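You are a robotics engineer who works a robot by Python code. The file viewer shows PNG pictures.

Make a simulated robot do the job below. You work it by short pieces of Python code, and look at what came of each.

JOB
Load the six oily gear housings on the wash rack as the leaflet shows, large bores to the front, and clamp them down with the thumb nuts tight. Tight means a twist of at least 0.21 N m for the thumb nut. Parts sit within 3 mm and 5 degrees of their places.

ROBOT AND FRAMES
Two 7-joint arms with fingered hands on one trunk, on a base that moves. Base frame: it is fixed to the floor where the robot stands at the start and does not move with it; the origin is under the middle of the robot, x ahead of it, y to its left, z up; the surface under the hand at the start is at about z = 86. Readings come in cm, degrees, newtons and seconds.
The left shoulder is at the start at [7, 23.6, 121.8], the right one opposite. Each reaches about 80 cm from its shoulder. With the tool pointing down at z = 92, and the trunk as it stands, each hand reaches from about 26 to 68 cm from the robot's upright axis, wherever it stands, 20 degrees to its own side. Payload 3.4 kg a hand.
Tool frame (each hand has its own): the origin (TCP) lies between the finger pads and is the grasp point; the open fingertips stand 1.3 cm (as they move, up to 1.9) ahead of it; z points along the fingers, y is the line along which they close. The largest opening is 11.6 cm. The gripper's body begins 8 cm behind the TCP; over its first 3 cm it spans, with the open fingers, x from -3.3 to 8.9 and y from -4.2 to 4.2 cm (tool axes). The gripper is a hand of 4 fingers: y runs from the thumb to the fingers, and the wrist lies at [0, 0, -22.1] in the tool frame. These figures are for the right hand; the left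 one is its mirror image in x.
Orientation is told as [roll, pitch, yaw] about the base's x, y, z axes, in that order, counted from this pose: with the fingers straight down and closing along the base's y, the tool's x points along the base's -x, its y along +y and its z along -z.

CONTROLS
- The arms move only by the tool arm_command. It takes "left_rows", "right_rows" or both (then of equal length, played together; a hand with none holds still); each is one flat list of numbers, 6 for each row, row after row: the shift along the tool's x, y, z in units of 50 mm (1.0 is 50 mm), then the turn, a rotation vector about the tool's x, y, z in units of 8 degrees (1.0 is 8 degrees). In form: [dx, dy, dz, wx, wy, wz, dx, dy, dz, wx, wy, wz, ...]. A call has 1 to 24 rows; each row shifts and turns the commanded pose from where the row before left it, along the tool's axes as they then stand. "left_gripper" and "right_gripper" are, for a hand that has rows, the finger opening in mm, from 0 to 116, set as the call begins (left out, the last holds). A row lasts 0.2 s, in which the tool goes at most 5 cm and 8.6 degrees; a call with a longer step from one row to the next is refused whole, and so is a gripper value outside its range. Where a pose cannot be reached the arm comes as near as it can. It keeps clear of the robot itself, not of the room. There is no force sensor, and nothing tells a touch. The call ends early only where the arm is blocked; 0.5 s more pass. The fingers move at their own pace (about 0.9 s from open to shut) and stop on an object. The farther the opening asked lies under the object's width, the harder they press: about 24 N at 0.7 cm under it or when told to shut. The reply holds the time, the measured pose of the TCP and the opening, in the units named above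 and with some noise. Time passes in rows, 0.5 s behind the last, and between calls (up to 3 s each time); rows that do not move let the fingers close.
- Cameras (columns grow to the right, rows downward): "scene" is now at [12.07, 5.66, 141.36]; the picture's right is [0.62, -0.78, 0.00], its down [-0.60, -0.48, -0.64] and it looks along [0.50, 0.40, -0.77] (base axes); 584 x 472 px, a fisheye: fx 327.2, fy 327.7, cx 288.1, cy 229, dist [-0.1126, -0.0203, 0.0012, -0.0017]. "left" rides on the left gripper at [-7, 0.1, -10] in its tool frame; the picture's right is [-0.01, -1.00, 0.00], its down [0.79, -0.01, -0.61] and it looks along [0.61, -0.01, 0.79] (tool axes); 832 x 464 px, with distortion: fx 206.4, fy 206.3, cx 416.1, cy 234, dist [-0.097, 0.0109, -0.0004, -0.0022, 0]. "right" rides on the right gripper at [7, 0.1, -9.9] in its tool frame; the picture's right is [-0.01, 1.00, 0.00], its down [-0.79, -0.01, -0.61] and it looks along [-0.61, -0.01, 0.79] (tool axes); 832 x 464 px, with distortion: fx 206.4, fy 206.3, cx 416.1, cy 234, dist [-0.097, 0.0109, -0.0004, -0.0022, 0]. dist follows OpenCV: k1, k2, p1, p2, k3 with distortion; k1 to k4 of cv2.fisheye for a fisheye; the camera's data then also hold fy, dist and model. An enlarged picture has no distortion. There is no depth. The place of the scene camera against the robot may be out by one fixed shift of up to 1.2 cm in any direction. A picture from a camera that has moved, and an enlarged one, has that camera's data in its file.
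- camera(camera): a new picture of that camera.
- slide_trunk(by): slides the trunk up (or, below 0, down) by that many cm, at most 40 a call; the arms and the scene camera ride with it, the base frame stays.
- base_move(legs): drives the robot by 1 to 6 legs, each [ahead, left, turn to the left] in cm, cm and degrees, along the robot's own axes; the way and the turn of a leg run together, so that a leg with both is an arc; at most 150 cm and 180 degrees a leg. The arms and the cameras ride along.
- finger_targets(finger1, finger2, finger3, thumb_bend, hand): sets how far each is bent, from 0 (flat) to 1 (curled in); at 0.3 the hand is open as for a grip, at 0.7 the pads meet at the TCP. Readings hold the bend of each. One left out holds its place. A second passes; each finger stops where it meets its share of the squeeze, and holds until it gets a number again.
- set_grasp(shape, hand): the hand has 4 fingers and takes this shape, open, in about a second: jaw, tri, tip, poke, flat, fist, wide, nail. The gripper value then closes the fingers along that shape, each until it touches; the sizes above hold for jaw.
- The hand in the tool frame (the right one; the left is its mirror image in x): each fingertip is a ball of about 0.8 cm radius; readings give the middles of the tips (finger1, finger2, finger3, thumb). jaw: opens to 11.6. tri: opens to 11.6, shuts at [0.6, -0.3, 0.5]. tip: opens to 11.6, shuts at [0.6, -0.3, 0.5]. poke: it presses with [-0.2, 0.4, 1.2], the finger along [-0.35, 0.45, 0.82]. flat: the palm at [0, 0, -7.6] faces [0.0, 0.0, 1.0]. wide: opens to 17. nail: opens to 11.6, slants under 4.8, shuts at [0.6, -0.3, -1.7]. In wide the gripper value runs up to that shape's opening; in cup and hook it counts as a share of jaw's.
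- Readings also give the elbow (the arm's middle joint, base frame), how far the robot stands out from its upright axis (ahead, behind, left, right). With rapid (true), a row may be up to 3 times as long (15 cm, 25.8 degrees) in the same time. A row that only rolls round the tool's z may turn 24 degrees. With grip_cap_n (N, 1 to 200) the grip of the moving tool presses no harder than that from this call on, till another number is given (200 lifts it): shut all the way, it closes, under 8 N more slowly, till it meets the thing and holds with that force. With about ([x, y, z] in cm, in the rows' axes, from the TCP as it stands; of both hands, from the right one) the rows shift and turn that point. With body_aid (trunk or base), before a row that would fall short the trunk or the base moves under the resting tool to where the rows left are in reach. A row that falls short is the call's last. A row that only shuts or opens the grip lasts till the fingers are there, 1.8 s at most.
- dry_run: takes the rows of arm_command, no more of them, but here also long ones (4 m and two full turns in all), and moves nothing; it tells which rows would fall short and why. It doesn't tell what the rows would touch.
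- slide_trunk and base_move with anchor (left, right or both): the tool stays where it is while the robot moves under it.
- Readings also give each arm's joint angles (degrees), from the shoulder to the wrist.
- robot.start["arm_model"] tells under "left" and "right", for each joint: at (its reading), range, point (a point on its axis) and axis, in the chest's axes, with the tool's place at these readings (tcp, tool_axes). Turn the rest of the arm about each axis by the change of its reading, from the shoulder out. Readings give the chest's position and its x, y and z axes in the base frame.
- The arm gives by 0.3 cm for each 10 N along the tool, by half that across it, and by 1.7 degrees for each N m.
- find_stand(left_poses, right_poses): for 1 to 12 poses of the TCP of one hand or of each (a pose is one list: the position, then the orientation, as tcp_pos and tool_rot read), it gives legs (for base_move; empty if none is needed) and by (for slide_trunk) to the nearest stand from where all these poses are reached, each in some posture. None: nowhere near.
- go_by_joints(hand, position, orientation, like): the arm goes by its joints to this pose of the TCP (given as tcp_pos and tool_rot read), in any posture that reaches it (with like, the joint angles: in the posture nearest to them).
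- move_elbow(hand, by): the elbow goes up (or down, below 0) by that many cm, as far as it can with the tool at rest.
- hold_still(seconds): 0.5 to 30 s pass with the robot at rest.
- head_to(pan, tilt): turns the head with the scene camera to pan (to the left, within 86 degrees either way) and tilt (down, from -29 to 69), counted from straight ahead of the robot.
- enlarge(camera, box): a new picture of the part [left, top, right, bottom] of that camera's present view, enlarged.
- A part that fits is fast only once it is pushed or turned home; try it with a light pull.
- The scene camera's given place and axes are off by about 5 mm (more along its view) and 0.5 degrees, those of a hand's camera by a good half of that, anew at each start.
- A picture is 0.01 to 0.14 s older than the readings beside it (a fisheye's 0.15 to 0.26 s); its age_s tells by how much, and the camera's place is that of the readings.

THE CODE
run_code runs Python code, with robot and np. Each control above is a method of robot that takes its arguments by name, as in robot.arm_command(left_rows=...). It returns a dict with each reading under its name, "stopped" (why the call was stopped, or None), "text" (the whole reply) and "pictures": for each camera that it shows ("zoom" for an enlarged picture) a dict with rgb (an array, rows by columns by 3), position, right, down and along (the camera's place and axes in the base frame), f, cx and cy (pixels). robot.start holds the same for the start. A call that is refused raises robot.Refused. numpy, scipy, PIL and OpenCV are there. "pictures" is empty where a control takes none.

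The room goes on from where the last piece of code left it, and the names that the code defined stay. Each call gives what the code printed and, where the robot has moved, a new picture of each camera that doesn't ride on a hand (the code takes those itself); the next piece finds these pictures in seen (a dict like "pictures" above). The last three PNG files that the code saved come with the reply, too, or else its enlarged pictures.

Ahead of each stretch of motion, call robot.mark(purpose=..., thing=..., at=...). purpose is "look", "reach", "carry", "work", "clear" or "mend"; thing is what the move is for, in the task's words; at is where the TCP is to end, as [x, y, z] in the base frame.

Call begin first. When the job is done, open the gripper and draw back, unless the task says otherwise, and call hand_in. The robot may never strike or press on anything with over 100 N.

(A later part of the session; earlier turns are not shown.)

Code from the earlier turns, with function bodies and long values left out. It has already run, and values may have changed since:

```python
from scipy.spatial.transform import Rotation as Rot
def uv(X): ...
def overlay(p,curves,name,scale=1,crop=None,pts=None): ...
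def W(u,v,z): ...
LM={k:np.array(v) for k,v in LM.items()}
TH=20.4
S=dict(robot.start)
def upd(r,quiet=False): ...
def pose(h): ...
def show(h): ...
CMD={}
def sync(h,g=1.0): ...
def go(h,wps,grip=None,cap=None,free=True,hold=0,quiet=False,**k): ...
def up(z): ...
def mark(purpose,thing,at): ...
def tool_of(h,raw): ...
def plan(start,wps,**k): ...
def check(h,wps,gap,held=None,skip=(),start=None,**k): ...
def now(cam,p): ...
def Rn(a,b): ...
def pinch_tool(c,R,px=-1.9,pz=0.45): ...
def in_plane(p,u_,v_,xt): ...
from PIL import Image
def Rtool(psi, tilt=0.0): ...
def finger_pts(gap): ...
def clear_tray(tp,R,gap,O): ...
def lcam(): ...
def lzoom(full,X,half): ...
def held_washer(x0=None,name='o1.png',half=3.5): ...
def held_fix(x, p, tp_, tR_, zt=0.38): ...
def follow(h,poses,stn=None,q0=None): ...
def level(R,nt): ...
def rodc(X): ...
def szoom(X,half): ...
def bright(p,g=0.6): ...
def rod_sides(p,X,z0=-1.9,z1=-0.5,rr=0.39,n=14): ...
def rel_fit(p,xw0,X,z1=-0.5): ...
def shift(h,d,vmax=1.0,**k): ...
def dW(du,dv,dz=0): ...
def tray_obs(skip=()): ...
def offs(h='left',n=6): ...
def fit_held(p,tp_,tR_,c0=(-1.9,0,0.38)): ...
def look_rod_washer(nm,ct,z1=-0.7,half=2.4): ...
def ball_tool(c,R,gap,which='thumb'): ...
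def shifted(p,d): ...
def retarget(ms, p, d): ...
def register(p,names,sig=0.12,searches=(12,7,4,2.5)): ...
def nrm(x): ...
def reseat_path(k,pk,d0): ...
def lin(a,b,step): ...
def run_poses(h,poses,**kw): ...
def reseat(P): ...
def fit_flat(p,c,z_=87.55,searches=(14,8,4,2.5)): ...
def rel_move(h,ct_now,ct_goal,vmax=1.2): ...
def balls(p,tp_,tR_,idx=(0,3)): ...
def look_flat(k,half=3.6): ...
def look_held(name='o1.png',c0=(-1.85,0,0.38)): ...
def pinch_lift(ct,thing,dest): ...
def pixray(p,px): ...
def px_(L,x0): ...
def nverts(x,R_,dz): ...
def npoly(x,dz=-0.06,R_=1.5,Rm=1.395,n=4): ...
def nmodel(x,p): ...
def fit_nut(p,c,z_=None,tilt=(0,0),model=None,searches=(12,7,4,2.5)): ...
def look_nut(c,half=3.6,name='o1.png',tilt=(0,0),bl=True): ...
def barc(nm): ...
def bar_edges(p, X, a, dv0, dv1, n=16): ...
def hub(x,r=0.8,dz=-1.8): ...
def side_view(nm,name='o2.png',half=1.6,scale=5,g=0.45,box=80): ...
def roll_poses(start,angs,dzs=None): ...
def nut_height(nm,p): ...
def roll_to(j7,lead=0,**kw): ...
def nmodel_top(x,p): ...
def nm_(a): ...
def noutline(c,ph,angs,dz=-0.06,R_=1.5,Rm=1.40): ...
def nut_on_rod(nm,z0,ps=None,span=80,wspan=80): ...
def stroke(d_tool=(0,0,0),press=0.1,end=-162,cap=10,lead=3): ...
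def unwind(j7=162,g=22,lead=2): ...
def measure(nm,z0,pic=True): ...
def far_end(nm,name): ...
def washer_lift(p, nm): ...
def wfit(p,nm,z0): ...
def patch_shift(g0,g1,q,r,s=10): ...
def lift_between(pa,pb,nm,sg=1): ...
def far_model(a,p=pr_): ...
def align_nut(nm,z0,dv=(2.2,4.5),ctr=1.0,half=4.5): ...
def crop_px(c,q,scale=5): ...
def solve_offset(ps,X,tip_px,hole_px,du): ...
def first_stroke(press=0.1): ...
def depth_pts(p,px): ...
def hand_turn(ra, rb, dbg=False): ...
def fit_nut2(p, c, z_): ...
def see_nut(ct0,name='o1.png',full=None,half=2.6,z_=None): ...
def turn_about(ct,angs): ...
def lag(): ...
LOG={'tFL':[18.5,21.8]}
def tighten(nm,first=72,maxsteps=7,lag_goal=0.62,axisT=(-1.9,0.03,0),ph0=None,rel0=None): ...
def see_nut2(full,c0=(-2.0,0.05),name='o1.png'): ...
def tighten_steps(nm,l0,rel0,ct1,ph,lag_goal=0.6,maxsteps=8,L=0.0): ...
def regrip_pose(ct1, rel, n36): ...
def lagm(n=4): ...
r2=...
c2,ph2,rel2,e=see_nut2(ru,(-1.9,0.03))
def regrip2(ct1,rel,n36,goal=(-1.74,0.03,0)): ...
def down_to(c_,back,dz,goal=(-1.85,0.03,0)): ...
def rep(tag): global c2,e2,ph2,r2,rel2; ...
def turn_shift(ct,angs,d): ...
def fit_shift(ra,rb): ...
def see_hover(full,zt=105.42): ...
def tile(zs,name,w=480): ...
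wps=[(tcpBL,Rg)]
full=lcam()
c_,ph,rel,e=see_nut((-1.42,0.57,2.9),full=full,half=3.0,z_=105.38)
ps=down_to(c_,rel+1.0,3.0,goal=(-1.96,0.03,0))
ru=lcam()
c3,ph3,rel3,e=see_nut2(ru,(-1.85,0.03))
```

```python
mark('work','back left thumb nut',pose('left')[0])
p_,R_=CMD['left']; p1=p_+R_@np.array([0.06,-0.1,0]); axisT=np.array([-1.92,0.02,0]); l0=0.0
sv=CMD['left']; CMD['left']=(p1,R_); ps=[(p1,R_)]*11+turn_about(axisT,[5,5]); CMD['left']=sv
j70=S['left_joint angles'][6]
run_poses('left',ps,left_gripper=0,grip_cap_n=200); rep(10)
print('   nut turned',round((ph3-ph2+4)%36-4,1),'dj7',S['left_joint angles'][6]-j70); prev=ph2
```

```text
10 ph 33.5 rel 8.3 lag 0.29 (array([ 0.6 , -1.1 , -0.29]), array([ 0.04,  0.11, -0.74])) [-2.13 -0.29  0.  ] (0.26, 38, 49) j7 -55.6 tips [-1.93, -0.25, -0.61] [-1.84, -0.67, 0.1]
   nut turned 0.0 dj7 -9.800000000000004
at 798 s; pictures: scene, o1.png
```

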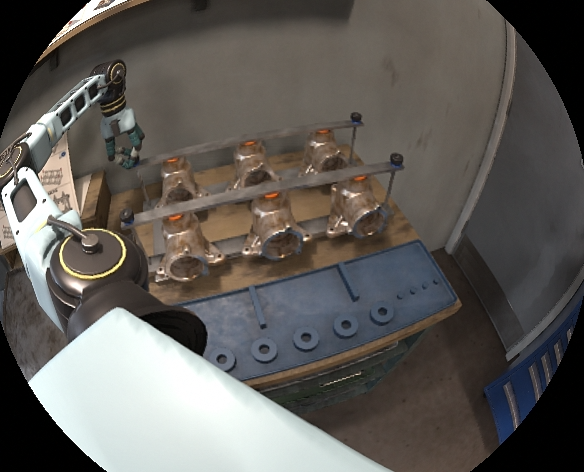

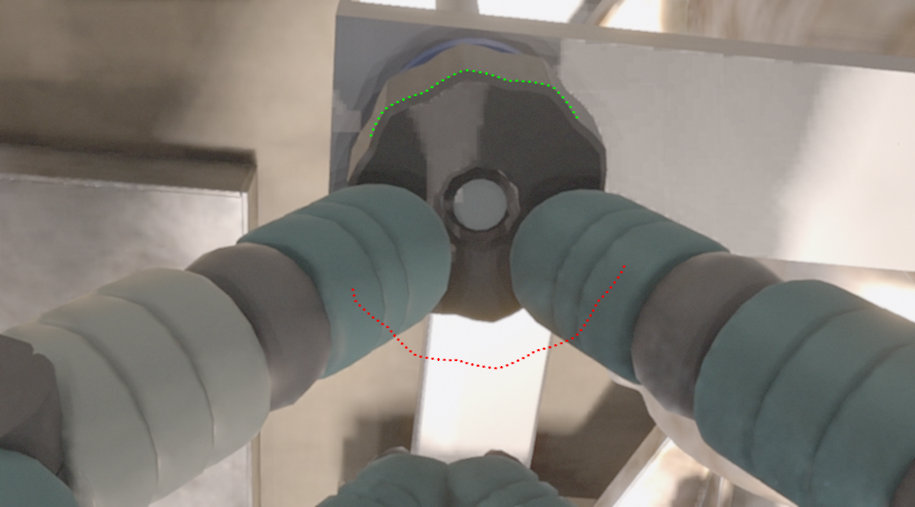

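```python
p_,R_=CMD['left']
mark('mend','back left thumb nut',p_+up(0.9))
run_poses('left',[(p_+up(0.9),R_)]*3,left_gripper=39)
show('left'); print(lag(),S['left_fingertips'])
ru=lcam()
def see_free(full,c0,name='o1.png'):
    # nut fit with its depth free
    tp_,tR_=tool_of('left',full); best=None
    zr=lzoom(full,tp_+tR_@np.array(c0),2.8); p=now('left',zr); tp_,tR_=tool_of('left',zr)
    cam=np.array([-7,0.1,-10.0])
    for dz in np.arange(-0.5,0.51,0.1):
        c1=cam+(np.array(c0)-cam)*(c0[2]+dz+10)/(c0[2]+10)
        c=tp_+tR_@c1
        try: x,e,cur=fit_nut2(p,c,c[2])
        except Exception: continue
        sc=e[1]-30*e[0]; ct=tR_.T@(x[:3]-tp_); print('   ',np.round(ct,2),round(x[5],1),e)
        if best is None or sc>best[0]: best=(sc,x,e,cur)
    sc,x,e,cur=best; overlay(bright(p,0.45),cur,name,scale=1.1)
    yaw=np.degrees(np.arctan2(-tR_[1,0],-tR_[0,0]))
    return tR_.T@(x[:3]-tp_),x[5],(x[5]-yaw)%36,e
c3,ph3,rel3,e=see_free(ru,(-1.9,0.0,0.75)); print(c3,ph3,rel3,e)
```

```text
left t 799.1 uvz [ 91.19  24.66 106.95] rot rel [-0.6 -0.7  4.8] gap 3.84 q [ 67 112 -65  78 -82  94 -56] elbow [ 63.2  37.3 126.2] stand [ 18.99  13.75 -61.6  121.94]
(array([ 0.6 , -0.7 , -0.29]), array([-0.42, -0.26, -0.75])) [[-1.89, 2.81, 0.52], [1.94, 2.72, 0.44], [1.88, -2.86, 0.5], [-1.88, -2.81, 0.49]]
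    [-2.13  0.14  0.25] 0.6 (0.63, 21, 35)
    [-2.1   0.13  0.35] 35.9 (0.81, 20, 36)
    [-2.01 -0.31  0.45] 33.2 (0.3, 36, 51)
    [-2.04  0.07  0.55] 1.6 (1.18, 15, 32)
    [-1.95 -0.32  0.65] 33.4 (0.21, 45, 48)
    [-1.92 -0.32  0.75] 33.4 (0.11, 41, 47)
    [-1.89 -0.33  0.85] 33.3 (0.2, 41, 44)
    [-1.85 -0.26  0.95] 0.8 (0.44, 21, 32)
    [-1.86 -0.18  1.05] 30.0 (0.84, 15, 27)
    [-1.79 -0.18  1.15] 22.1 (0.66, 22, 34)
    [-1.71 -0.25  1.25] 28.3 (0.91, 20, 36)
[-1.95 -0.32  0.65] 33.39143180194507 8.330334731923973 (0.21, 45, 48)
at 799 s; pictures: scene, o1.png
```

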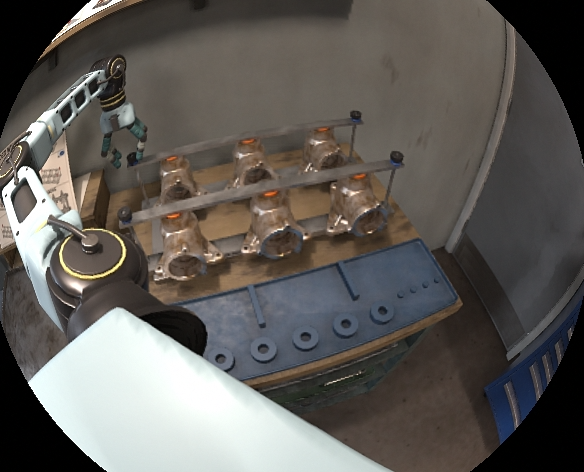

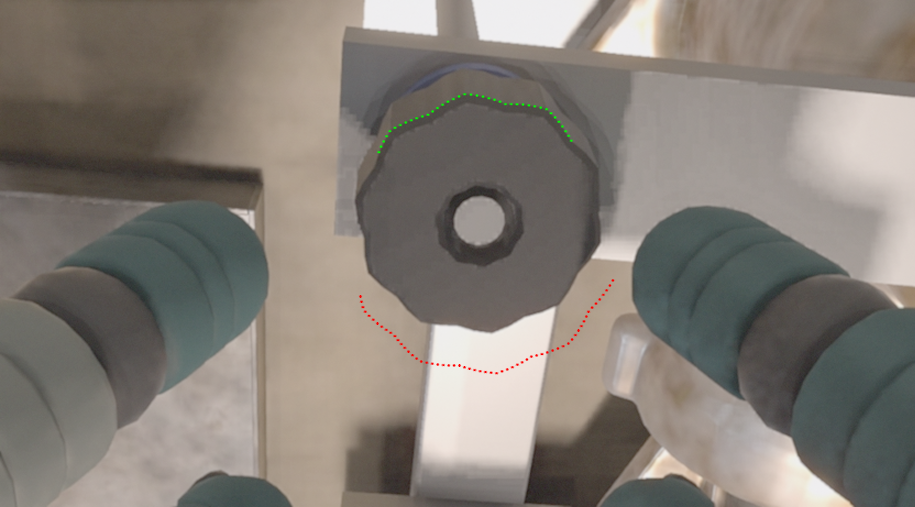

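```python
sync('left')
c3,ph3,rel3,e=see_free(ru,(-1.95,-0.27,1.6)); print(c3,ph3,rel3,e)
```

```text
[-2.24 -0.29  1.1 ] 32.9 (0.8, 50, 78)
    [-2.18 -0.28  1.2 ] 33.5 (0.99, 41, 79)
    [-2.12 -0.27  1.3 ] 33.4 (0.53, 55, 83)
    [-2.07 -0.28  1.4 ] 33.4 (0.48, 54, 82)
    [-2.02 -0.3   1.5 ] 33.3 (0.69, 56, 94)
    [-1.96 -0.31  1.6 ] 33.3 (0.21, 89, 95)
    [-1.9  -0.31  1.7 ] 33.5 (0.24, 66, 96)
    [-1.84 -0.32  1.8 ] 33.5 (0.21, 59, 68)
    [-1.79 -0.33  1.9 ] 33.4 (0.41, 57, 64)
    [-1.73 -0.33  2.  ] 33.4 (0.44, 48, 64)
    [-1.68 -0.35  2.1 ] 33.4 (0.56, 45, 68)
[-1.96 -0.31  1.6 ] 33.335726391688155 8.27462932166706 (0.21, 89, 95)
at 799 s; pictures: o1.png
```

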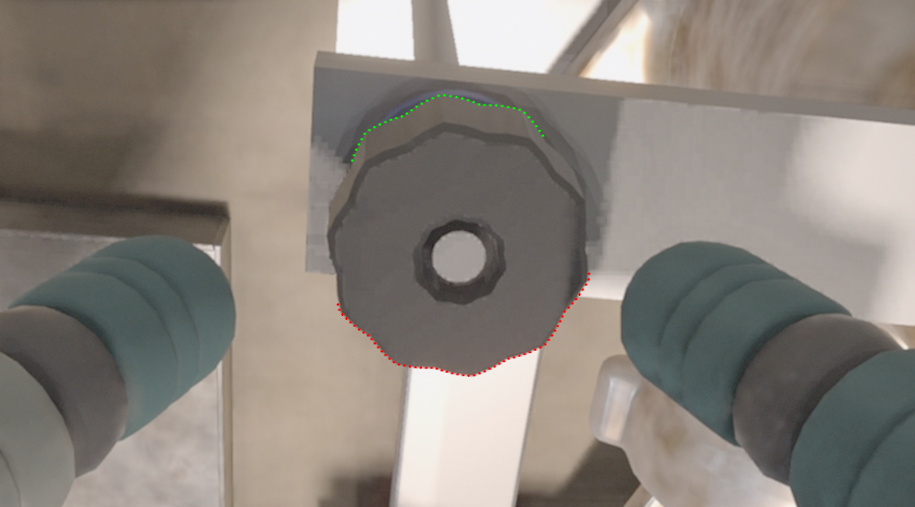

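```python
p_,R_=CMD['left']; c=p_+R_@c3
Rg=Rtool(4.8+rel3+0.7,0); pg=c-Rg@np.array([-1.93,0.02,-0.25]); print(uv(c),uv(pg))
Rm=R_@Rot.from_rotvec(0.55*Rot.from_matrix(R_.T@Rg).as_rotvec()).as_matrix()
pm=c-Rm@np.array([-1.94,-0.02,0.6])
mark('mend','back left thumb nut',pg)
run_poses('left',[(pm,Rm),(pg,Rg)])
ru=lcam(); show('left'); print(lag())
c3,ph3,rel3,e=see_free(ru,(-1.93,0.02,-0.2)); print(c3,ph3,rel3,e)
```

```text
[ 93.19  24.5  105.38] [ 91.32  24.02 105.13]
left t 800.1 uvz [ 91.35  24.07 104.97] rot rel [ 0.  -0.5 13.7] gap 3.84 q [ 66 111 -68  78 -82  91 -46] elbow [ 63.5  37.2 126. ] stand [ 18.99  13.75 -61.5  121.94]
(array([ 0.  , -0.5 ,  0.07]), array([-0.04,  0.04,  0.16]))
    [-2.04  0.01 -0.7 ] 33.5 (0.72, 50, 84)
    [-1.97 -0.01 -0.6 ] 33.2 (0.76, 55, 87)
    [-1.9  -0.02 -0.5 ] 32.9 (0.76, 54, 93)
    [-1.84 -0.01 -0.4 ] 33.4 (0.2, 94, 97)
    [-1.76 -0.02 -0.3 ] 33.5 (0.15, 57, 78)
    [-1.69 -0.02 -0.2 ] 33.4 (0.25, 59, 61)
    [-1.62 -0.03 -0.1 ] 33.5 (0.42, 53, 65)
    [-1.55 -0.02 -0.  ] 33.2 (0.49, 48, 64)
    [-1.67 -0.03  0.1 ] 33.6 (0.32, 30, 44)
    [-1.64 -0.03  0.2 ] 33.8 (0.39, 27, 41)
    [-1.6  -0.04  0.3 ] 33.8 (0.36, 25, 35)
[-1.84 -0.01 -0.4 ] 33.395849285410364 35.50061681401552 (0.2, 94, 97)
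at 800 s; pictures: scene, o1.png
```

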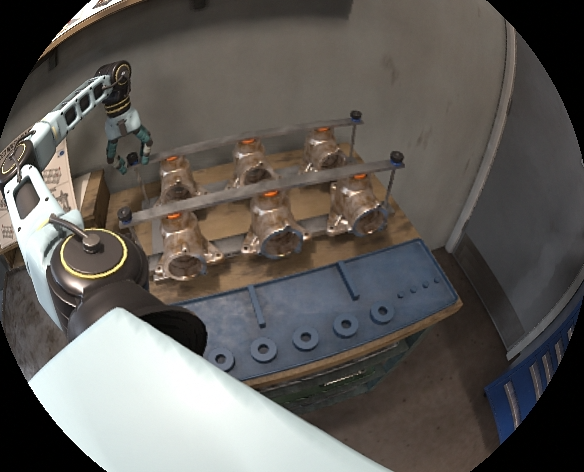

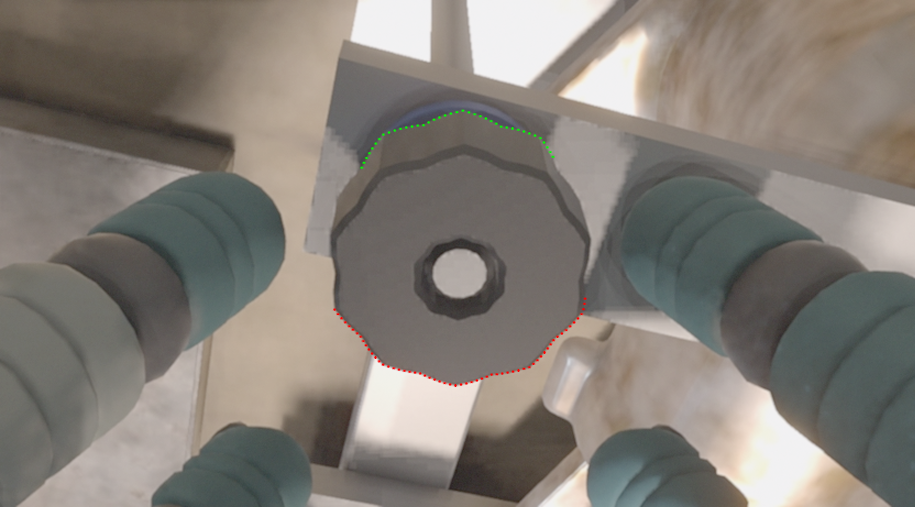

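```python
mark('work','back left thumb nut',pose('left')[0])
p_,R_=CMD['left']; p1=p_+R_@np.array([0.07,-0.02,-0.12]); axisT=np.array([-1.91,0.01,0]); l0=0.0
sv=CMD['left']; CMD['left']=(p1,R_); ps=[(p1,R_)]*10+turn_about(axisT,[5,5]); CMD['left']=sv
j70=S['left_joint angles'][6]
run_poses('left',ps,left_gripper=0,grip_cap_n=200); rep(10)
print('   nut turned',round((ph3-ph2+4)%36-4,1),'dj7',S['left_joint angles'][6]-j70); prev=ph2
```

```text
STOPPED stopped in row 12 (left hand): the arm was blocked; the commanded pose is now the measured one
!! time: 803.6
left_tcp_pos: [77.05, 53.89, 106.42]
left_tool_rot: [0.0, -1.3, 29.9]
left_finger_gap: 0.52
left_shape: tip
left_bend: [0.72, 0.69, 0.76, 0.89]
left_fingertips: [[-1.94, 0.54, 0.19], [1.88, 0.88, 0.54], [1.91, 0.39, -0.08], [-1.88, -0.07, -0.34]]
left_joint angles: [65.7, 112.0, -65.3, 79.4, -82.4, 92.5, -49.2]
left_elbow: [46.62, 57.11, 126.1]
right_tcp_pos: [-17.47, -38.77, 111.48]
r
Traceback (most recent call last):
  File "code280", line 5, in <module>
    run_poses('left',ps,left_gripper=0,grip_cap_n=200); rep(10)
    ~~~~~~~~~^^^^^^^^^^^^^^^^^^^^^^^^^^^^^^^^^^^^^^^^^
  File "code150", line 16, in run_poses
    if r['stopped'] or 'short' in r['text']: print('!!',r['text'][:400]); sync(h); raise RuntimeError('short')
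                                                                                   ^^^^^^^^^^^^^^^^^^^^^^^^^^^
RuntimeError: short
at 804 s; pictures: scene
```

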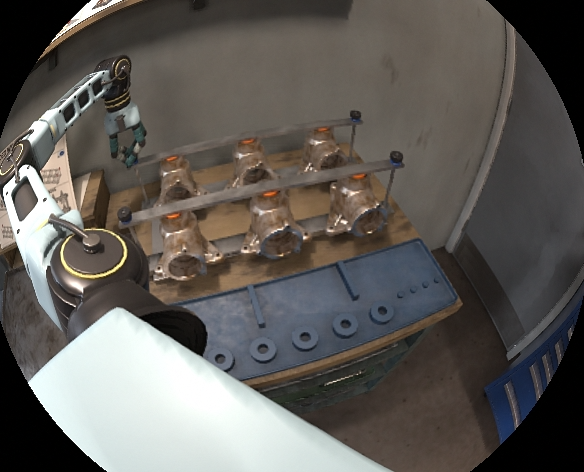

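```python
show('left'); print(S['left_fingertips'],S['left_bend'])
full=lcam(); tp_,tR_=tool_of('left',full)
z1=lzoom(full,tp_+tR_@np.array([-1.5,0,0.8]),4.0)
z2=szoom(LM['tBL']-up(0.2),2.0)
tile([z1,z2],'o1.png',w=640)
for k,t in enumerate(S['left_fingertips']): print(k,np.round(uv(pose('left')[0]+pose('left')[1]@np.array(t)),2))
print(uv(pm),uv(pg))
```

```text
left t 803.6 uvz [ 91.    23.65 106.42] rot rel [ 0.  -1.3  9.5] gap 0.52 q [ 66 112 -65  79 -82  92 -49] elbow [ 63.6  37.3 126.1] stand [ 18.99  13.75 -61.5  121.97]
[[-1.94, 0.54, 0.19], [1.88, 0.88, 0.54], [1.91, 0.39, -0.08], [-1.88, -0.07, -0.34]] [0.72, 0.69, 0.76, 0.89]
0 [ 92.83  24.51 106.27]
1 [ 89.02  24.21 105.84]
2 [ 89.05  23.72 106.46]
3 [ 92.86  23.89 106.8 ]
[ 91.27  24.2  105.97] [ 91.32  24.02 105.13]
at 805 s; pictures: o1.png
```

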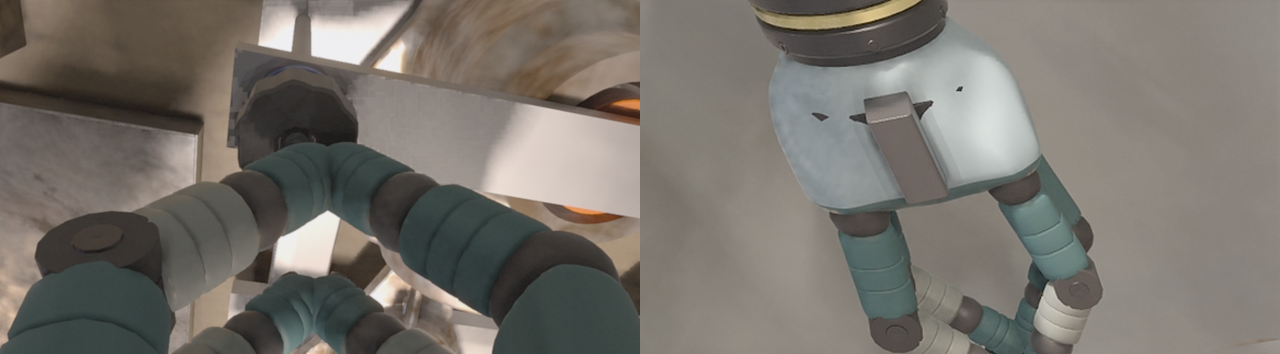

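```python
p_,R_=CMD['left']
mark('mend','back left thumb nut',p_+up(0.45))
run_poses('left',[(p_+up(0.45),R_)]*3,left_gripper=39)
show('left'); print(lag(),S['left_fingertips'])
ru=lcam(); p0,R0=pose('left'); g=R0.T@(W(93.19,24.5,105.38)-p0); print(g)
c3,ph3,rel3,e=see_free(ru,tuple(g)); print(c3,ph3,rel3,e)
```

```text
left t 805.9 uvz [ 91.13  23.65 106.87] rot rel [ 0.  -0.7  9.6] gap 3.84 q [ 65 111 -64  78 -83  94 -49] elbow [ 63.6  36.8 126.1] stand [ 18.99  13.75 -61.5  122.05]
(array([-0. ,  0.6, -0.1]), array([-0.12, -0.03,  0.  ])) [[-1.87, 2.7, 0.54], [1.94, 2.64, 0.48], [1.97, -2.62, 0.44], [-1.9, -2.83, 0.5]]
[-2.16  0.5   1.52]
    [-2.41  0.48  1.02] 33.1 (0.55, 53, 73)
    [-2.36  0.49  1.12] 33.6 (0.94, 41, 80)
    [-2.3   0.49  1.22] 33.2 (0.78, 44, 85)
    [-2.25  0.49  1.32] 33.4 (0.66, 53, 85)
    [-2.19  0.49  1.42] 33.5 (0.41, 64, 78)
    [-2.13  0.49  1.52] 33.3 (0.45, 71, 95)
    [-2.08  0.5   1.62] 33.4 (0.34, 90, 99)
    [-2.02  0.5   1.72] 33.3 (0.22, 60, 73)
    [-1.97  0.5   1.82] 33.3 (0.29, 54, 62)
    [-1.91  0.51  1.92] 33.3 (0.42, 49, 65)
    [-1.86  0.52  2.02] 33.3 (0.54, 45, 68)
[-2.08  0.5   1.62] 33.41746497064839 3.580639326560714 (0.34, 90, 99)
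at 806 s; pictures: scene, o1.png
```

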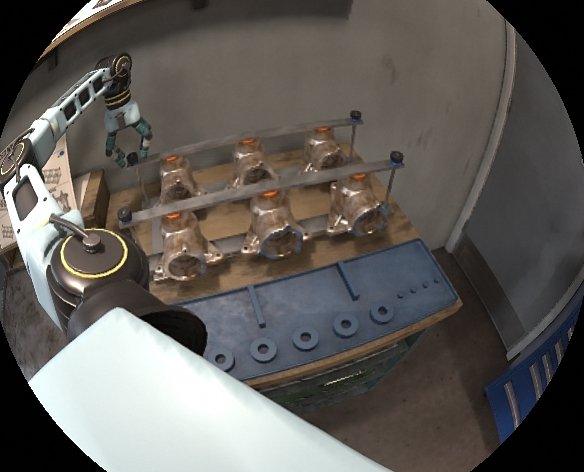

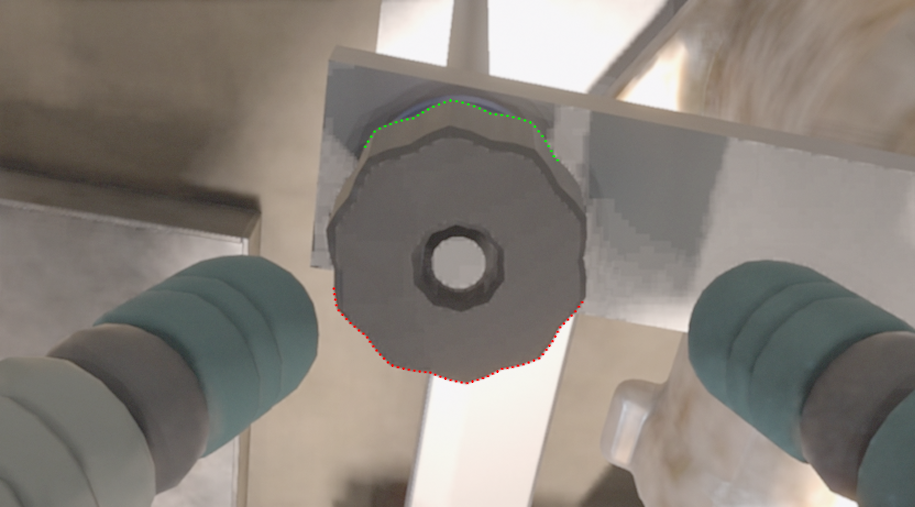

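```python
sync('left'); p_,R_=CMD['left']; c=p_+R_@c3
Rg=R_@Rot.from_euler('z',-(rel3+0.5),degrees=True).as_matrix()
pg=c-Rg@np.array([-1.93,0.02,-0.12]); pm=c-Rg@np.array([-1.95,0.05,0.75])
mark('mend','back left thumb nut',pg)
run_poses('left',[(pm,Rg),(pg,Rg)])
ru=lcam(); show('left'); print(lag())
import io,contextlib
with contextlib.redirect_stdout(io.StringIO()): c3,ph3,rel3,e=see_free(ru,(-1.93,0.02,-0.2))
print(c3,ph3,rel3,e)
p_,R_=CMD['left']; p1=p_+R_@np.array([c3[0]+1.91,c3[1]-0.02,0]); print(np.round(R_.T@(p1-p_),2))
if e[1]>60 and -0.45<c3[2]<0.05:
    mark('work','back left thumb nut',p1)
    run_poses('left',[(p1,R_)]*4,left_gripper=20); l0=0.0; rep('shut'); print(S['left_bend'],S['left_finger_gap'])
```

```text
left t 806.8 uvz [ 91.28  23.89 105.2 ] rot rel [ 0.1 -0.8 13.4] gap 3.83 q [ 65 112 -67  79 -82  91 -46] elbow [ 63.5  36.7 126. ] stand [ 18.99  13.75 -61.6  122.05]
(array([-0.12, -0.16,  0.28]), array([-0.06, -0.25, -0.06]))
[-1.94  0.09 -0.2 ] 33.20144311509373 35.38392412785723 (0.3, 87, 98)
[-0.03  0.07  0.  ]
shut ph 33.5 rel 35.6 lag 0.02 (array([ 0.48, -0.62, -0.02]), array([ 0.04,  0.07, -0.87])) [-2.1  -0.02  0.  ] (0.38, 41, 56) j7 -45.8 tips [-1.83, 1.54, 0.3] [-1.8, -1.38, 0.36]
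[0.66, 0.66, 0.66, 0.64] 1.87
at 810 s; pictures: scene, o1.png
```

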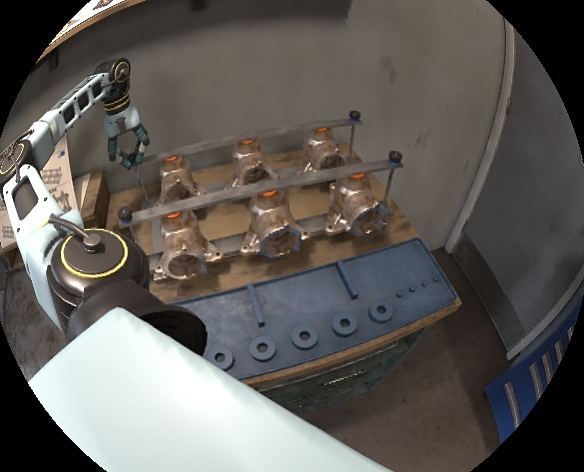

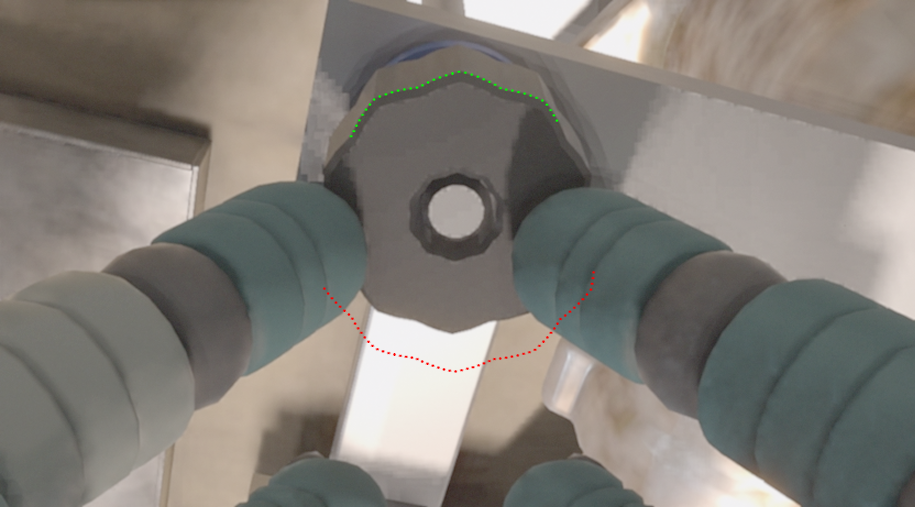

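```python
show('left'); print(S['left_fingertips'],S['left_bend'],S['left_finger_gap'])
z2=szoom(W(93.2,24.5,105.3),1.0)
b=bright(z2,0.6); Image.fromarray(b['rgb'] if isinstance(b,dict) else b).save('o1.png')
z3=szoom(W(90,26,122),9.0)
b=bright(z3,0.7); Image.fromarray(b['rgb'] if isinstance(b,dict) else b).save('o2.png')
full=lcam(); b=bright(full,0.6); Image.fromarray(b['rgb'] if isinstance(b,dict) else b).save('o3.png')
for k,t in enumerate(S['left_fingertips']): print(k,np.round(uv(pose('left')[0]+pose('left')[1]@np.array(t)),2))
```

```text
left t 809.1 uvz [ 90.95  24.12 106.  ] rot rel [-0.2 -1.5 13.7] gap 1.87 q [ 65 112 -66  79 -82  91 -46] elbow [ 63.1  36.8 126.1] stand [ 18.99  13.75 -61.5  121.98]
[[-1.83, 1.54, 0.3], [1.89, 1.48, 0.42], [1.84, -1.5, 0.39], [-1.8, -1.38, 0.36]] [0.66, 0.66, 0.66, 0.64] 1.87
0 [ 91.22  26.5  105.74]
1 [ 88.58  23.89 105.49]
2 [ 90.67  21.77 105.57]
3 [ 93.22  24.37 105.72]
at 815 s; pictures: o1.png, o2.png, o3.png
```

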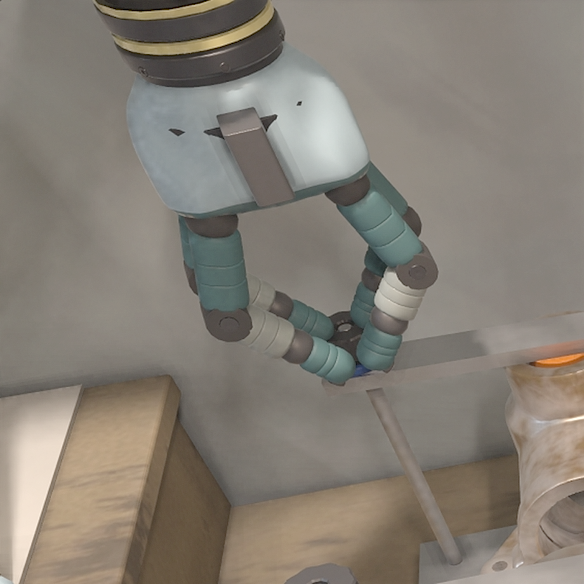

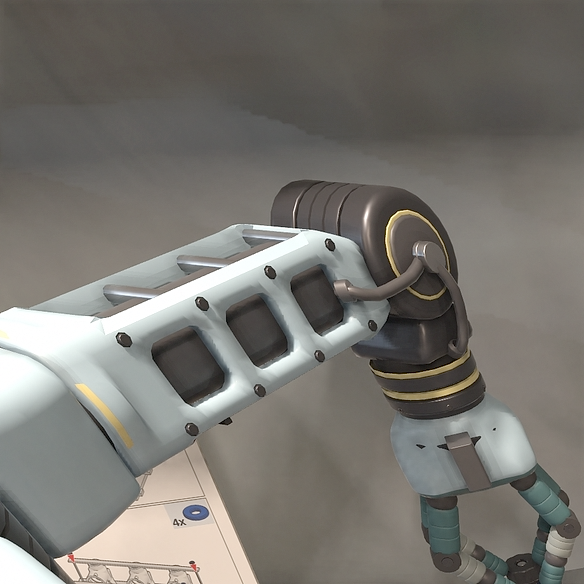

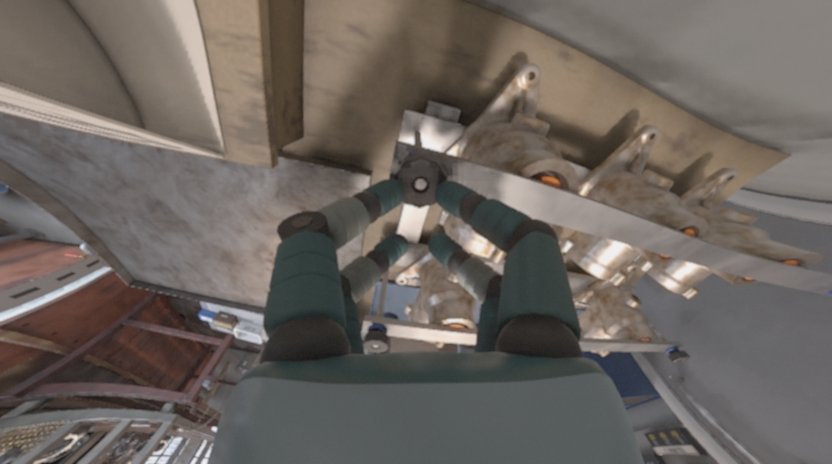

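```python
r=robot.camera(camera='left'); upd(r); print(r['text']); show('left'); print(lag())
full=r['pictures']['left']; b=bright(full,0.6); Image.fromarray(b['rgb'] if isinstance(b,dict) else b).save('o3.png')
```

```text
taken
left t 809.1 uvz [ 90.95  24.12 106.  ] rot rel [-0.2 -1.5 13.7] gap 1.87 q [ 65 112 -66  79 -82  91 -46] elbow [ 63.1  36.8 126.1] stand [ 18.99  13.75 -61.5  121.98]
(array([ 0.48, -0.62, -0.02]), array([ 0.04,  0.07, -0.87]))
at 818 s; pictures: o3.png
```

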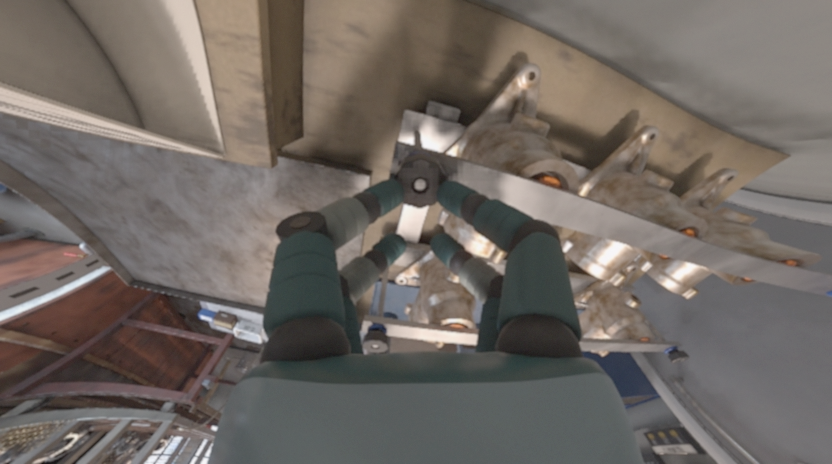

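```python
print(S['left_tcp_pos'],S['left_tool_rot'],TH)
P_,Rr_=pose('left'); print(np.round(Rr_,3))
for k_,t_ in enumerate(S['left_fingertips']): print(k_,np.round(uv(P_+Rr_@np.array(t_)),2))
print(np.round(CMD['left'][1],3))
tp_,tR_=tool_of('left',full); print(uv(tp_),np.round(tR_,3))
```

```text
[76.84, 54.31, 106.0] [-0.2, -1.5, 34.1] 20.4
[[-0.44 -0.9   0.03]
 [-0.9   0.44  0.02]
 [-0.03 -0.02 -1.  ]]
0 [ 91.22  26.5  105.74]
1 [ 88.58  23.89 105.49]
2 [ 90.67  21.77 105.57]
3 [ 93.22  24.37 105.72]
[[-0.44 -0.9   0.02]
 [-0.9   0.44  0.02]
 [-0.02 -0.01 -1.  ]]
[ 90.99  24.06 105.98] [[-0.83 -0.56  0.03]
 [-0.56  0.83  0.01]
 [-0.03 -0.01 -1.  ]]
at 818 s; pictures: none, as the robot has not moved
```

```python
R0=np.diag([-1.0,1.0,-1.0])
import types
mine={'A','B','C','D','P','Q','b','c','d','e','f','g','k','t','r','z','p0','p1','pm','pg','Rm','Rg','out','ims','im','h_','full','ps','wps','psi','sv','prev','ride','ru','rl','ra','r2','st','n','nm','i','L','LA','LB','P_','Rr_','z1','z2','z3','p','R','ph','rel'}
for name_,fn_ in list(globals().items()):
    if isinstance(fn_,types.FunctionType) and fn_.__globals__ is globals():
        import dis
        def gl(co):
            s={i_.argval for i_ in dis.get_instructions(co) if i_.opname=='LOAD_GLOBAL'}
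            for c__ in co.co_consts:
                if isinstance(c__,types.CodeType): s|=gl(c__)
            return s
        hit=gl(fn_.__code__)&(mine|{'R0'})
        if hit: print(name_,hit)
print(np.round(pose('left')[1],3)); print(np.round(Rtool(13.7,0),3))
sync('left'); p_,R_=CMD['left']
Rg=Rtool(14,0); nutFL=W(73.75,24.5,108.55); tcpFL=nutFL-Rg@np.array([-1.93,0,0])
wps=[(p_+up(2.5),R_,1.3),(tcpFL,Rg)]
check('left',wps,3.9)
```

```text
Rof {'R0'}
rpyof {'R0'}
fit_plug {'pm'}
bm {'p'}
res {'k'}
nm_ {'d', 'ps'}
rep {'r2'}
[[-0.83 -0.56  0.02]
 [-0.56  0.83  0.01]
 [-0.03 -0.   -1.  ]]
[[-0.83 -0.56  0.  ]
 [-0.56  0.83  0.  ]
 [ 0.    0.   -1.  ]]
9 rows; near: {'rodFL': (2.5, [77, 24, 109]), 'rodBL': (1.6, [91, 24, 106]), 'riser': (2.5, [91, 24, 106])}
at 818 s; pictures: none, as the robot has not moved
```

```python
mark('reach','front left thumb nut',tcpFL)
run_poses('left',plan(CMD['left'],wps),left_gripper=39)
show('left'); print(lag())
sync('left'); Pn,Rn=pose('left'); g=Rn.T@(W(73.75,24.5,105.42)-Pn); print(g)
full=lcam()
def see_search(full,g):
    best=None
    for dx,dy in ((0,0),(0.25,0),(-0.25,0),(0,0.25),(0,-0.25),(0.25,0.25),(-0.25,0.25),(0.25,-0.25),(-0.25,-0.25),(0.5,0),(-0.5,0),(0,0.5),(0,-0.5)):
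        try: o=see_nut((g[0]+dx,g[1]+dy,g[2]),name=None,full=full,half=3.0)
        except Exception: continue
        sc=o[3][1]-30*o[3][0]
        if best is None or sc>best[0]: best=(sc,o)
        if sc>60: break
    with contextlib.redirect_stdout(io.StringIO()): o=see_free(full,tuple(best[1][0]))
    return o
c_,ph,rel,e=see_search(full,g); print(c_,ph,rel,e); print(LOG['tFL'])
```

```text
left t 821.0 uvz [ 72.08  24.01 107.89] rot rel [ 0.   0.6 13.9] gap 3.9 q [ 75 144 -69 128 -72  92 -28] elbow [ 50.   44.8 128.6] stand [ 18.99  13.75 -61.6  122.02]
(array([-0. ,  0.6,  0.1]), array([-0.19, -0.07,  0.66]))
[-1.76  0.07  2.45]
[-1.68  0.1   2.45] 3.8114567884874817 5.642673674109012 (0.37, 86, 95)
[18.5, 21.8, np.float64(20.6), np.float64(-2.6)]
at 821 s; pictures: scene, o1.png
```

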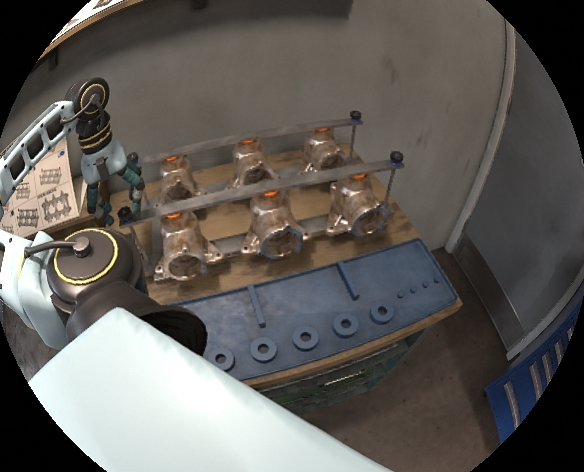

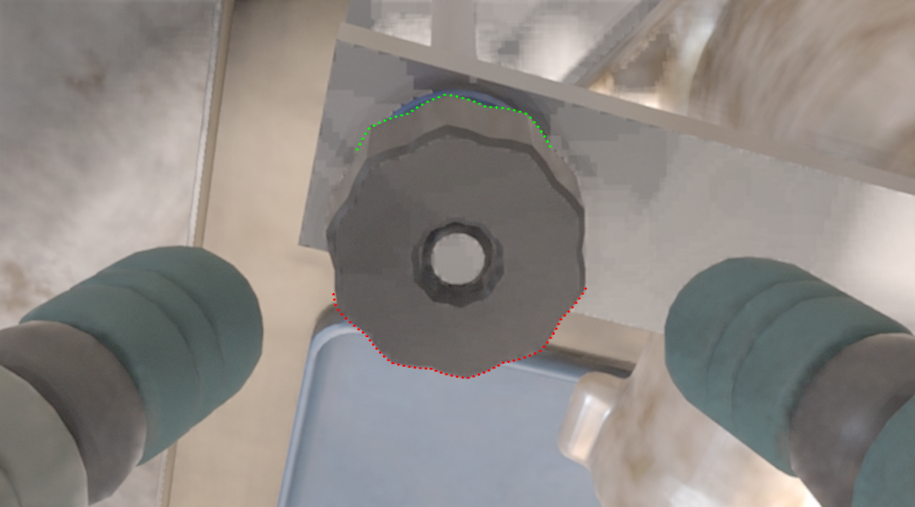

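```python
p_,R_=CMD['left']; c=p_+R_@c_
Rg=R_@Rot.from_euler('z',-(rel+0.6),degrees=True).as_matrix()
Pg=c-Rg@np.array([-1.94,0.02,-0.08]); Pm=c-Rg@np.array([-1.92,0.03,1.1])
mark('reach','front left thumb nut',Pg)
run_poses('left',[(Pm,Rg),(Pg,Rg)])
ru=lcam(); show('left'); print(lag())
with contextlib.redirect_stdout(io.StringIO()): c3,ph3,rel3,e=see_free(ru,(-1.93,0.02,-0.2))
print(c3,ph3,rel3,e)
p_,R_=CMD['left']; p1=p_+R_@np.array([c3[0]+1.91,c3[1]-0.02,0]); print(np.round(R_.T@(p1-p_),2))
if e[1]>60 and -0.45<c3[2]<0.05:
    mark('work','front left thumb nut',p1)
    run_poses('left',[(p1,R_)]*4,left_gripper=20); l0=0.0; rep('shut'); print(S['left_bend'],S['left_finger_gap'],S['left_fingertips'])
```

```text
left t 821.9 uvz [ 71.87  23.91 105.37] rot rel [ 0.1  0.8 20.2] gap 3.9 q [ 74 144 -74 129 -75  87 -22] elbow [ 50.1  44.7 128.3] stand [ 18.99  13.75 -61.6  122.02]
(array([-0.03,  0.2 , -0.06]), array([-0.05,  0.07, -0.01]))
[-1.85  0.05  0.1 ] 3.866174888034433 35.44055933846082 (0.34, 88, 97)
[ 0.06  0.03 -0.  ]
at 822 s; pictures: scene, o1.png
```

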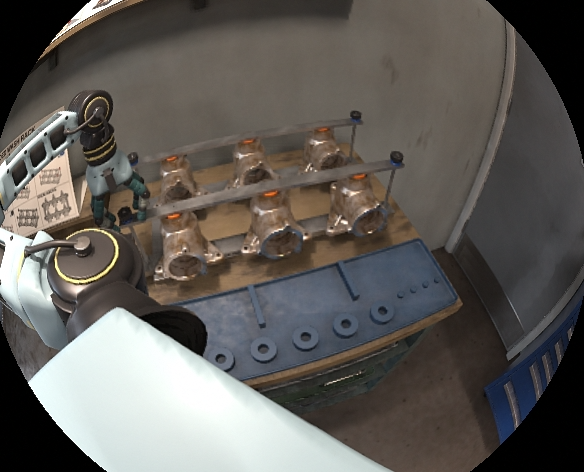

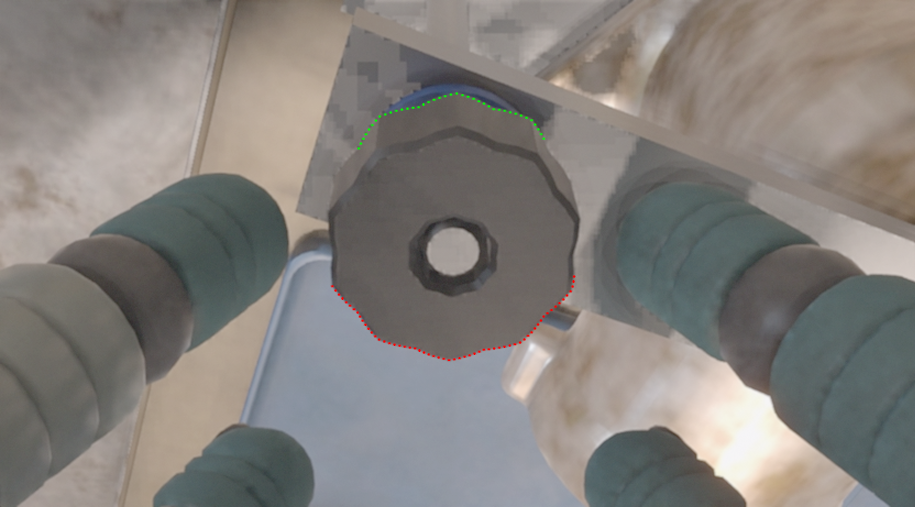

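```python
p1=p_+R_@np.array([0.06,0.03,0.25])
mark('work','front left thumb nut',p1)
run_poses('left',[(p1,R_)]*4,left_gripper=20); l0=0.0; rep('shut'); print(S['left_bend'],S['left_finger_gap'],S['left_fingertips']); show('left')
```

```text
shut ph 3.4 rel 35.0 lag 0.06 (array([ 0.07,  0.2 , -0.06]), array([ 0.01,  0.1 , -0.04])) [-1.75  0.02  0.  ] (0.39, 49, 63) j7 -21.6 tips [-1.89, 1.97, 0.39] [-1.88, -2.07, 0.35]
[0.63, 0.72, 0.72, 0.61] 2.15 [[-1.89, 1.97, 0.39], [1.88, 0.53, 0.03], [1.86, -0.51, 0.02], [-1.88, -2.07, 0.35]]
left t 823.4 uvz [ 71.74  23.92 105.15] rot rel [ 0.   0.8 20.2] gap 2.15 q [ 74 145 -74 130 -75  87 -22] elbow [ 49.6  44.7 128.2] stand [ 18.99  13.75 -61.6  122.02]
at 823 s; pictures: scene, o1.png
```

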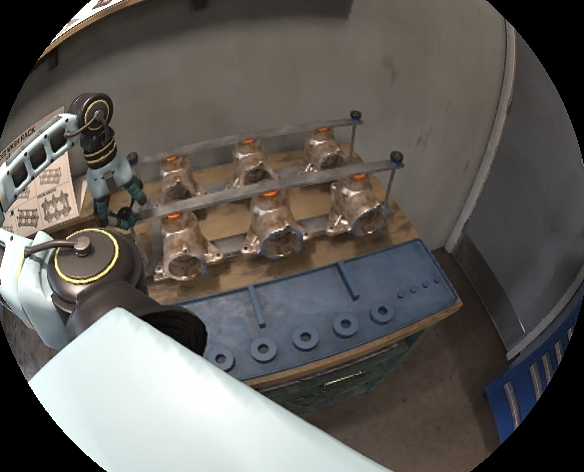

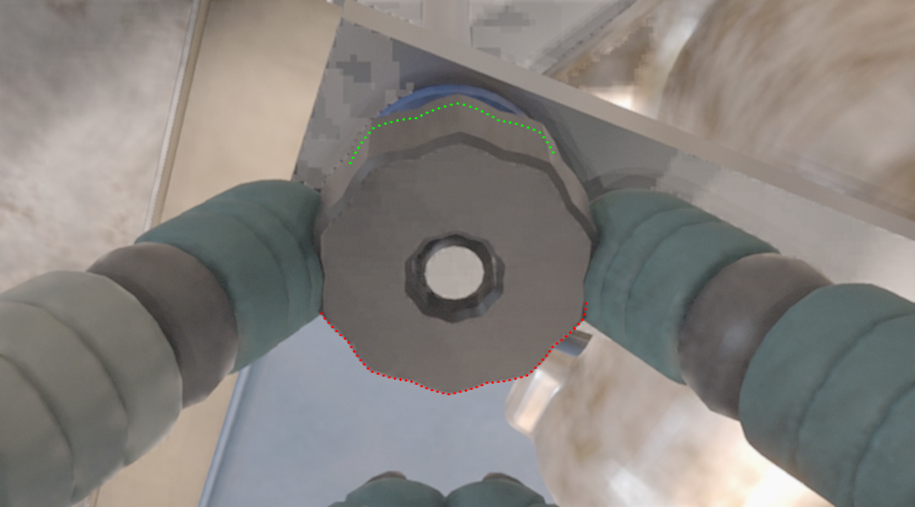

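```python
p_,R_=CMD['left']; axisT=np.array([-1.90,0.02,0]); j70=S['left_joint angles'][6]; prev=ph2
run_poses('left',[(p_,R_)]*4+turn_about(axisT,[5,5]),left_gripper=0,grip_cap_n=200); rep(10)
d=(prev-ph2+4)%36-4; prev=ph2; print('   nut turned',round(d,1),'dj7',round(S['left_joint angles'][6]-j70,1),S['left_bend'])
```

```text
10 ph 3.3 rel 8.7 lag 0.36 (array([-0.03,  0.3 , -0.36]), array([ 0.06,  0.08, -0.18])) [-1.96  0.02  0.  ] (0.35, 53, 62) j7 -31.6 tips [-1.92, 1.93, 0.51] [-1.94, -1.94, 0.46]
   nut turned 0.1 dj7 -10.0 [0.63, 0.72, 0.73, 0.61]
at 825 s; pictures: scene, o1.png
```

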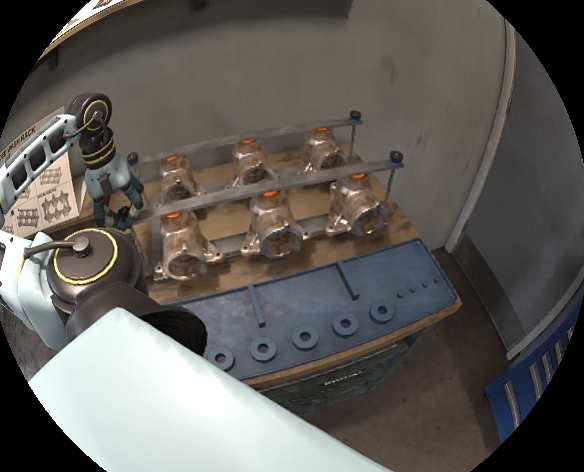

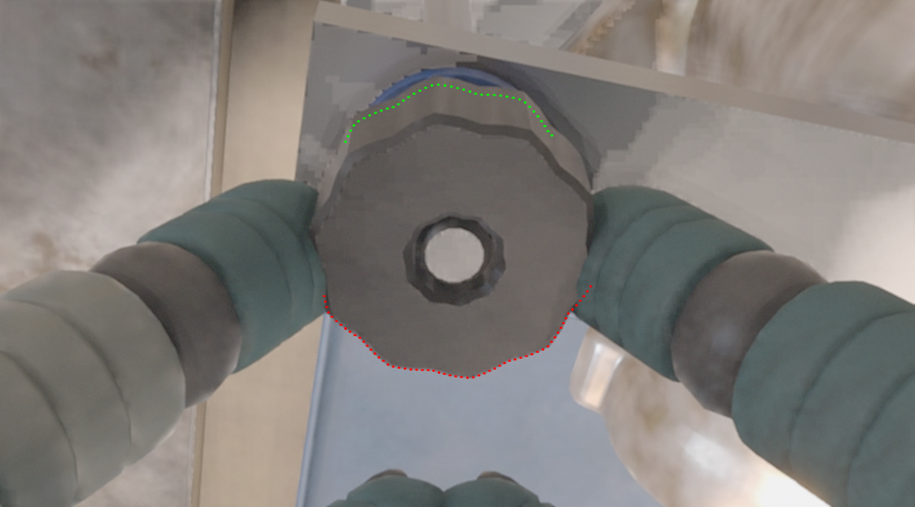

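```python
rl=r2; ql=np.array(S['left_joint angles']); Ll=lag()
p_,R_=CMD['left']
run_poses('left',[(p_,R_)]*1,left_gripper=34)
ru=lcam(); print(hand_turn(rl,ru), Ll, lag(), np.array(S['left_joint angles'])-ql)
with contextlib.redirect_stdout(io.StringIO()): c3,ph3,rel3,e=see_free(ru,(-1.93,0.02,-0.2))
print(c3,ph3,rel3,e)
```

```text
(array([ 0.04, -0.14,  0.42, -0.31,  0.03, -0.01]), 0.25, 330) (array([-0.03,  0.3 , -0.36]), array([ 0.06,  0.08, -0.18])) (array([-0.04,  0.2 , -0.16]), array([-0.23,  0.12, -0.18])) [ 0.1  0.   0.  -0.2 -0.2  0.1 -0.4]
[-1.83 -0.02 -0.2 ] 3.542464392137348 9.0760642770935 (0.37, 91, 97)
at 826 s; pictures: scene, o1.png
```

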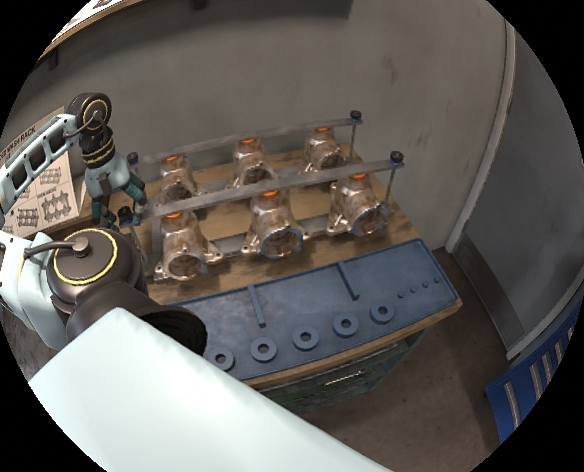

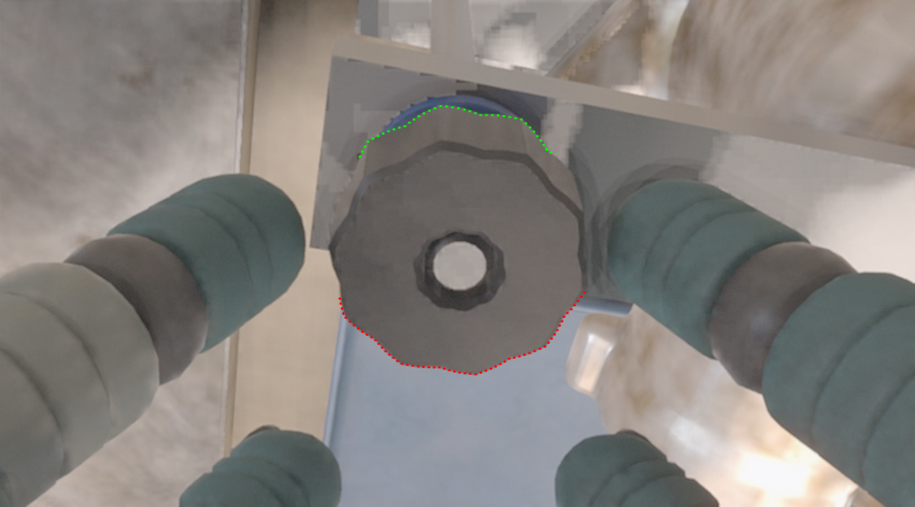

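```python
ps=regrip2(c3,rel3+0.8,0,goal=(-1.88,0.02,0))
run_poses('left',ps)
p_,R_=CMD['left']; yv=R_[:,1]
run_poses('left',[(p_,R_)]*5,left_gripper=0,grip_cap_n=200); rep('shut')
if abs(S['left_fingertips'][0][1])>1.6 and abs(S['left_fingertips'][3][1])>1.6:
    run_poses('left',[(p_+0.35*yv,R_)]*3+[(p_-0.35*yv,R_)]*3+[(p_,R_)]); rep('rocked')
```

```text
shut ph 3.6 rel 35.1 lag 0.38 (array([ 0.07,  0.3 , -0.38]), array([-0.18, -0.06, -0.1 ])) [-1.81 -0.03 -0.  ] (0.32, 57, 62) j7 -21.4 tips [-1.91, 1.91, 0.43] [-1.94, -1.99, 0.34]
rocked ph 3.4 rel 34.8 lag 0.38 (array([-0.23,  0.1 , -0.38]), array([-0.15, -0.07, -0.09])) [-1.78 -0.01  0.  ] (0.45, 55, 60) j7 -21.2 tips [-1.9, 1.8, 0.41] [-1.95, -1.87, 0.29]
at 831 s; pictures: scene, o1.png
```

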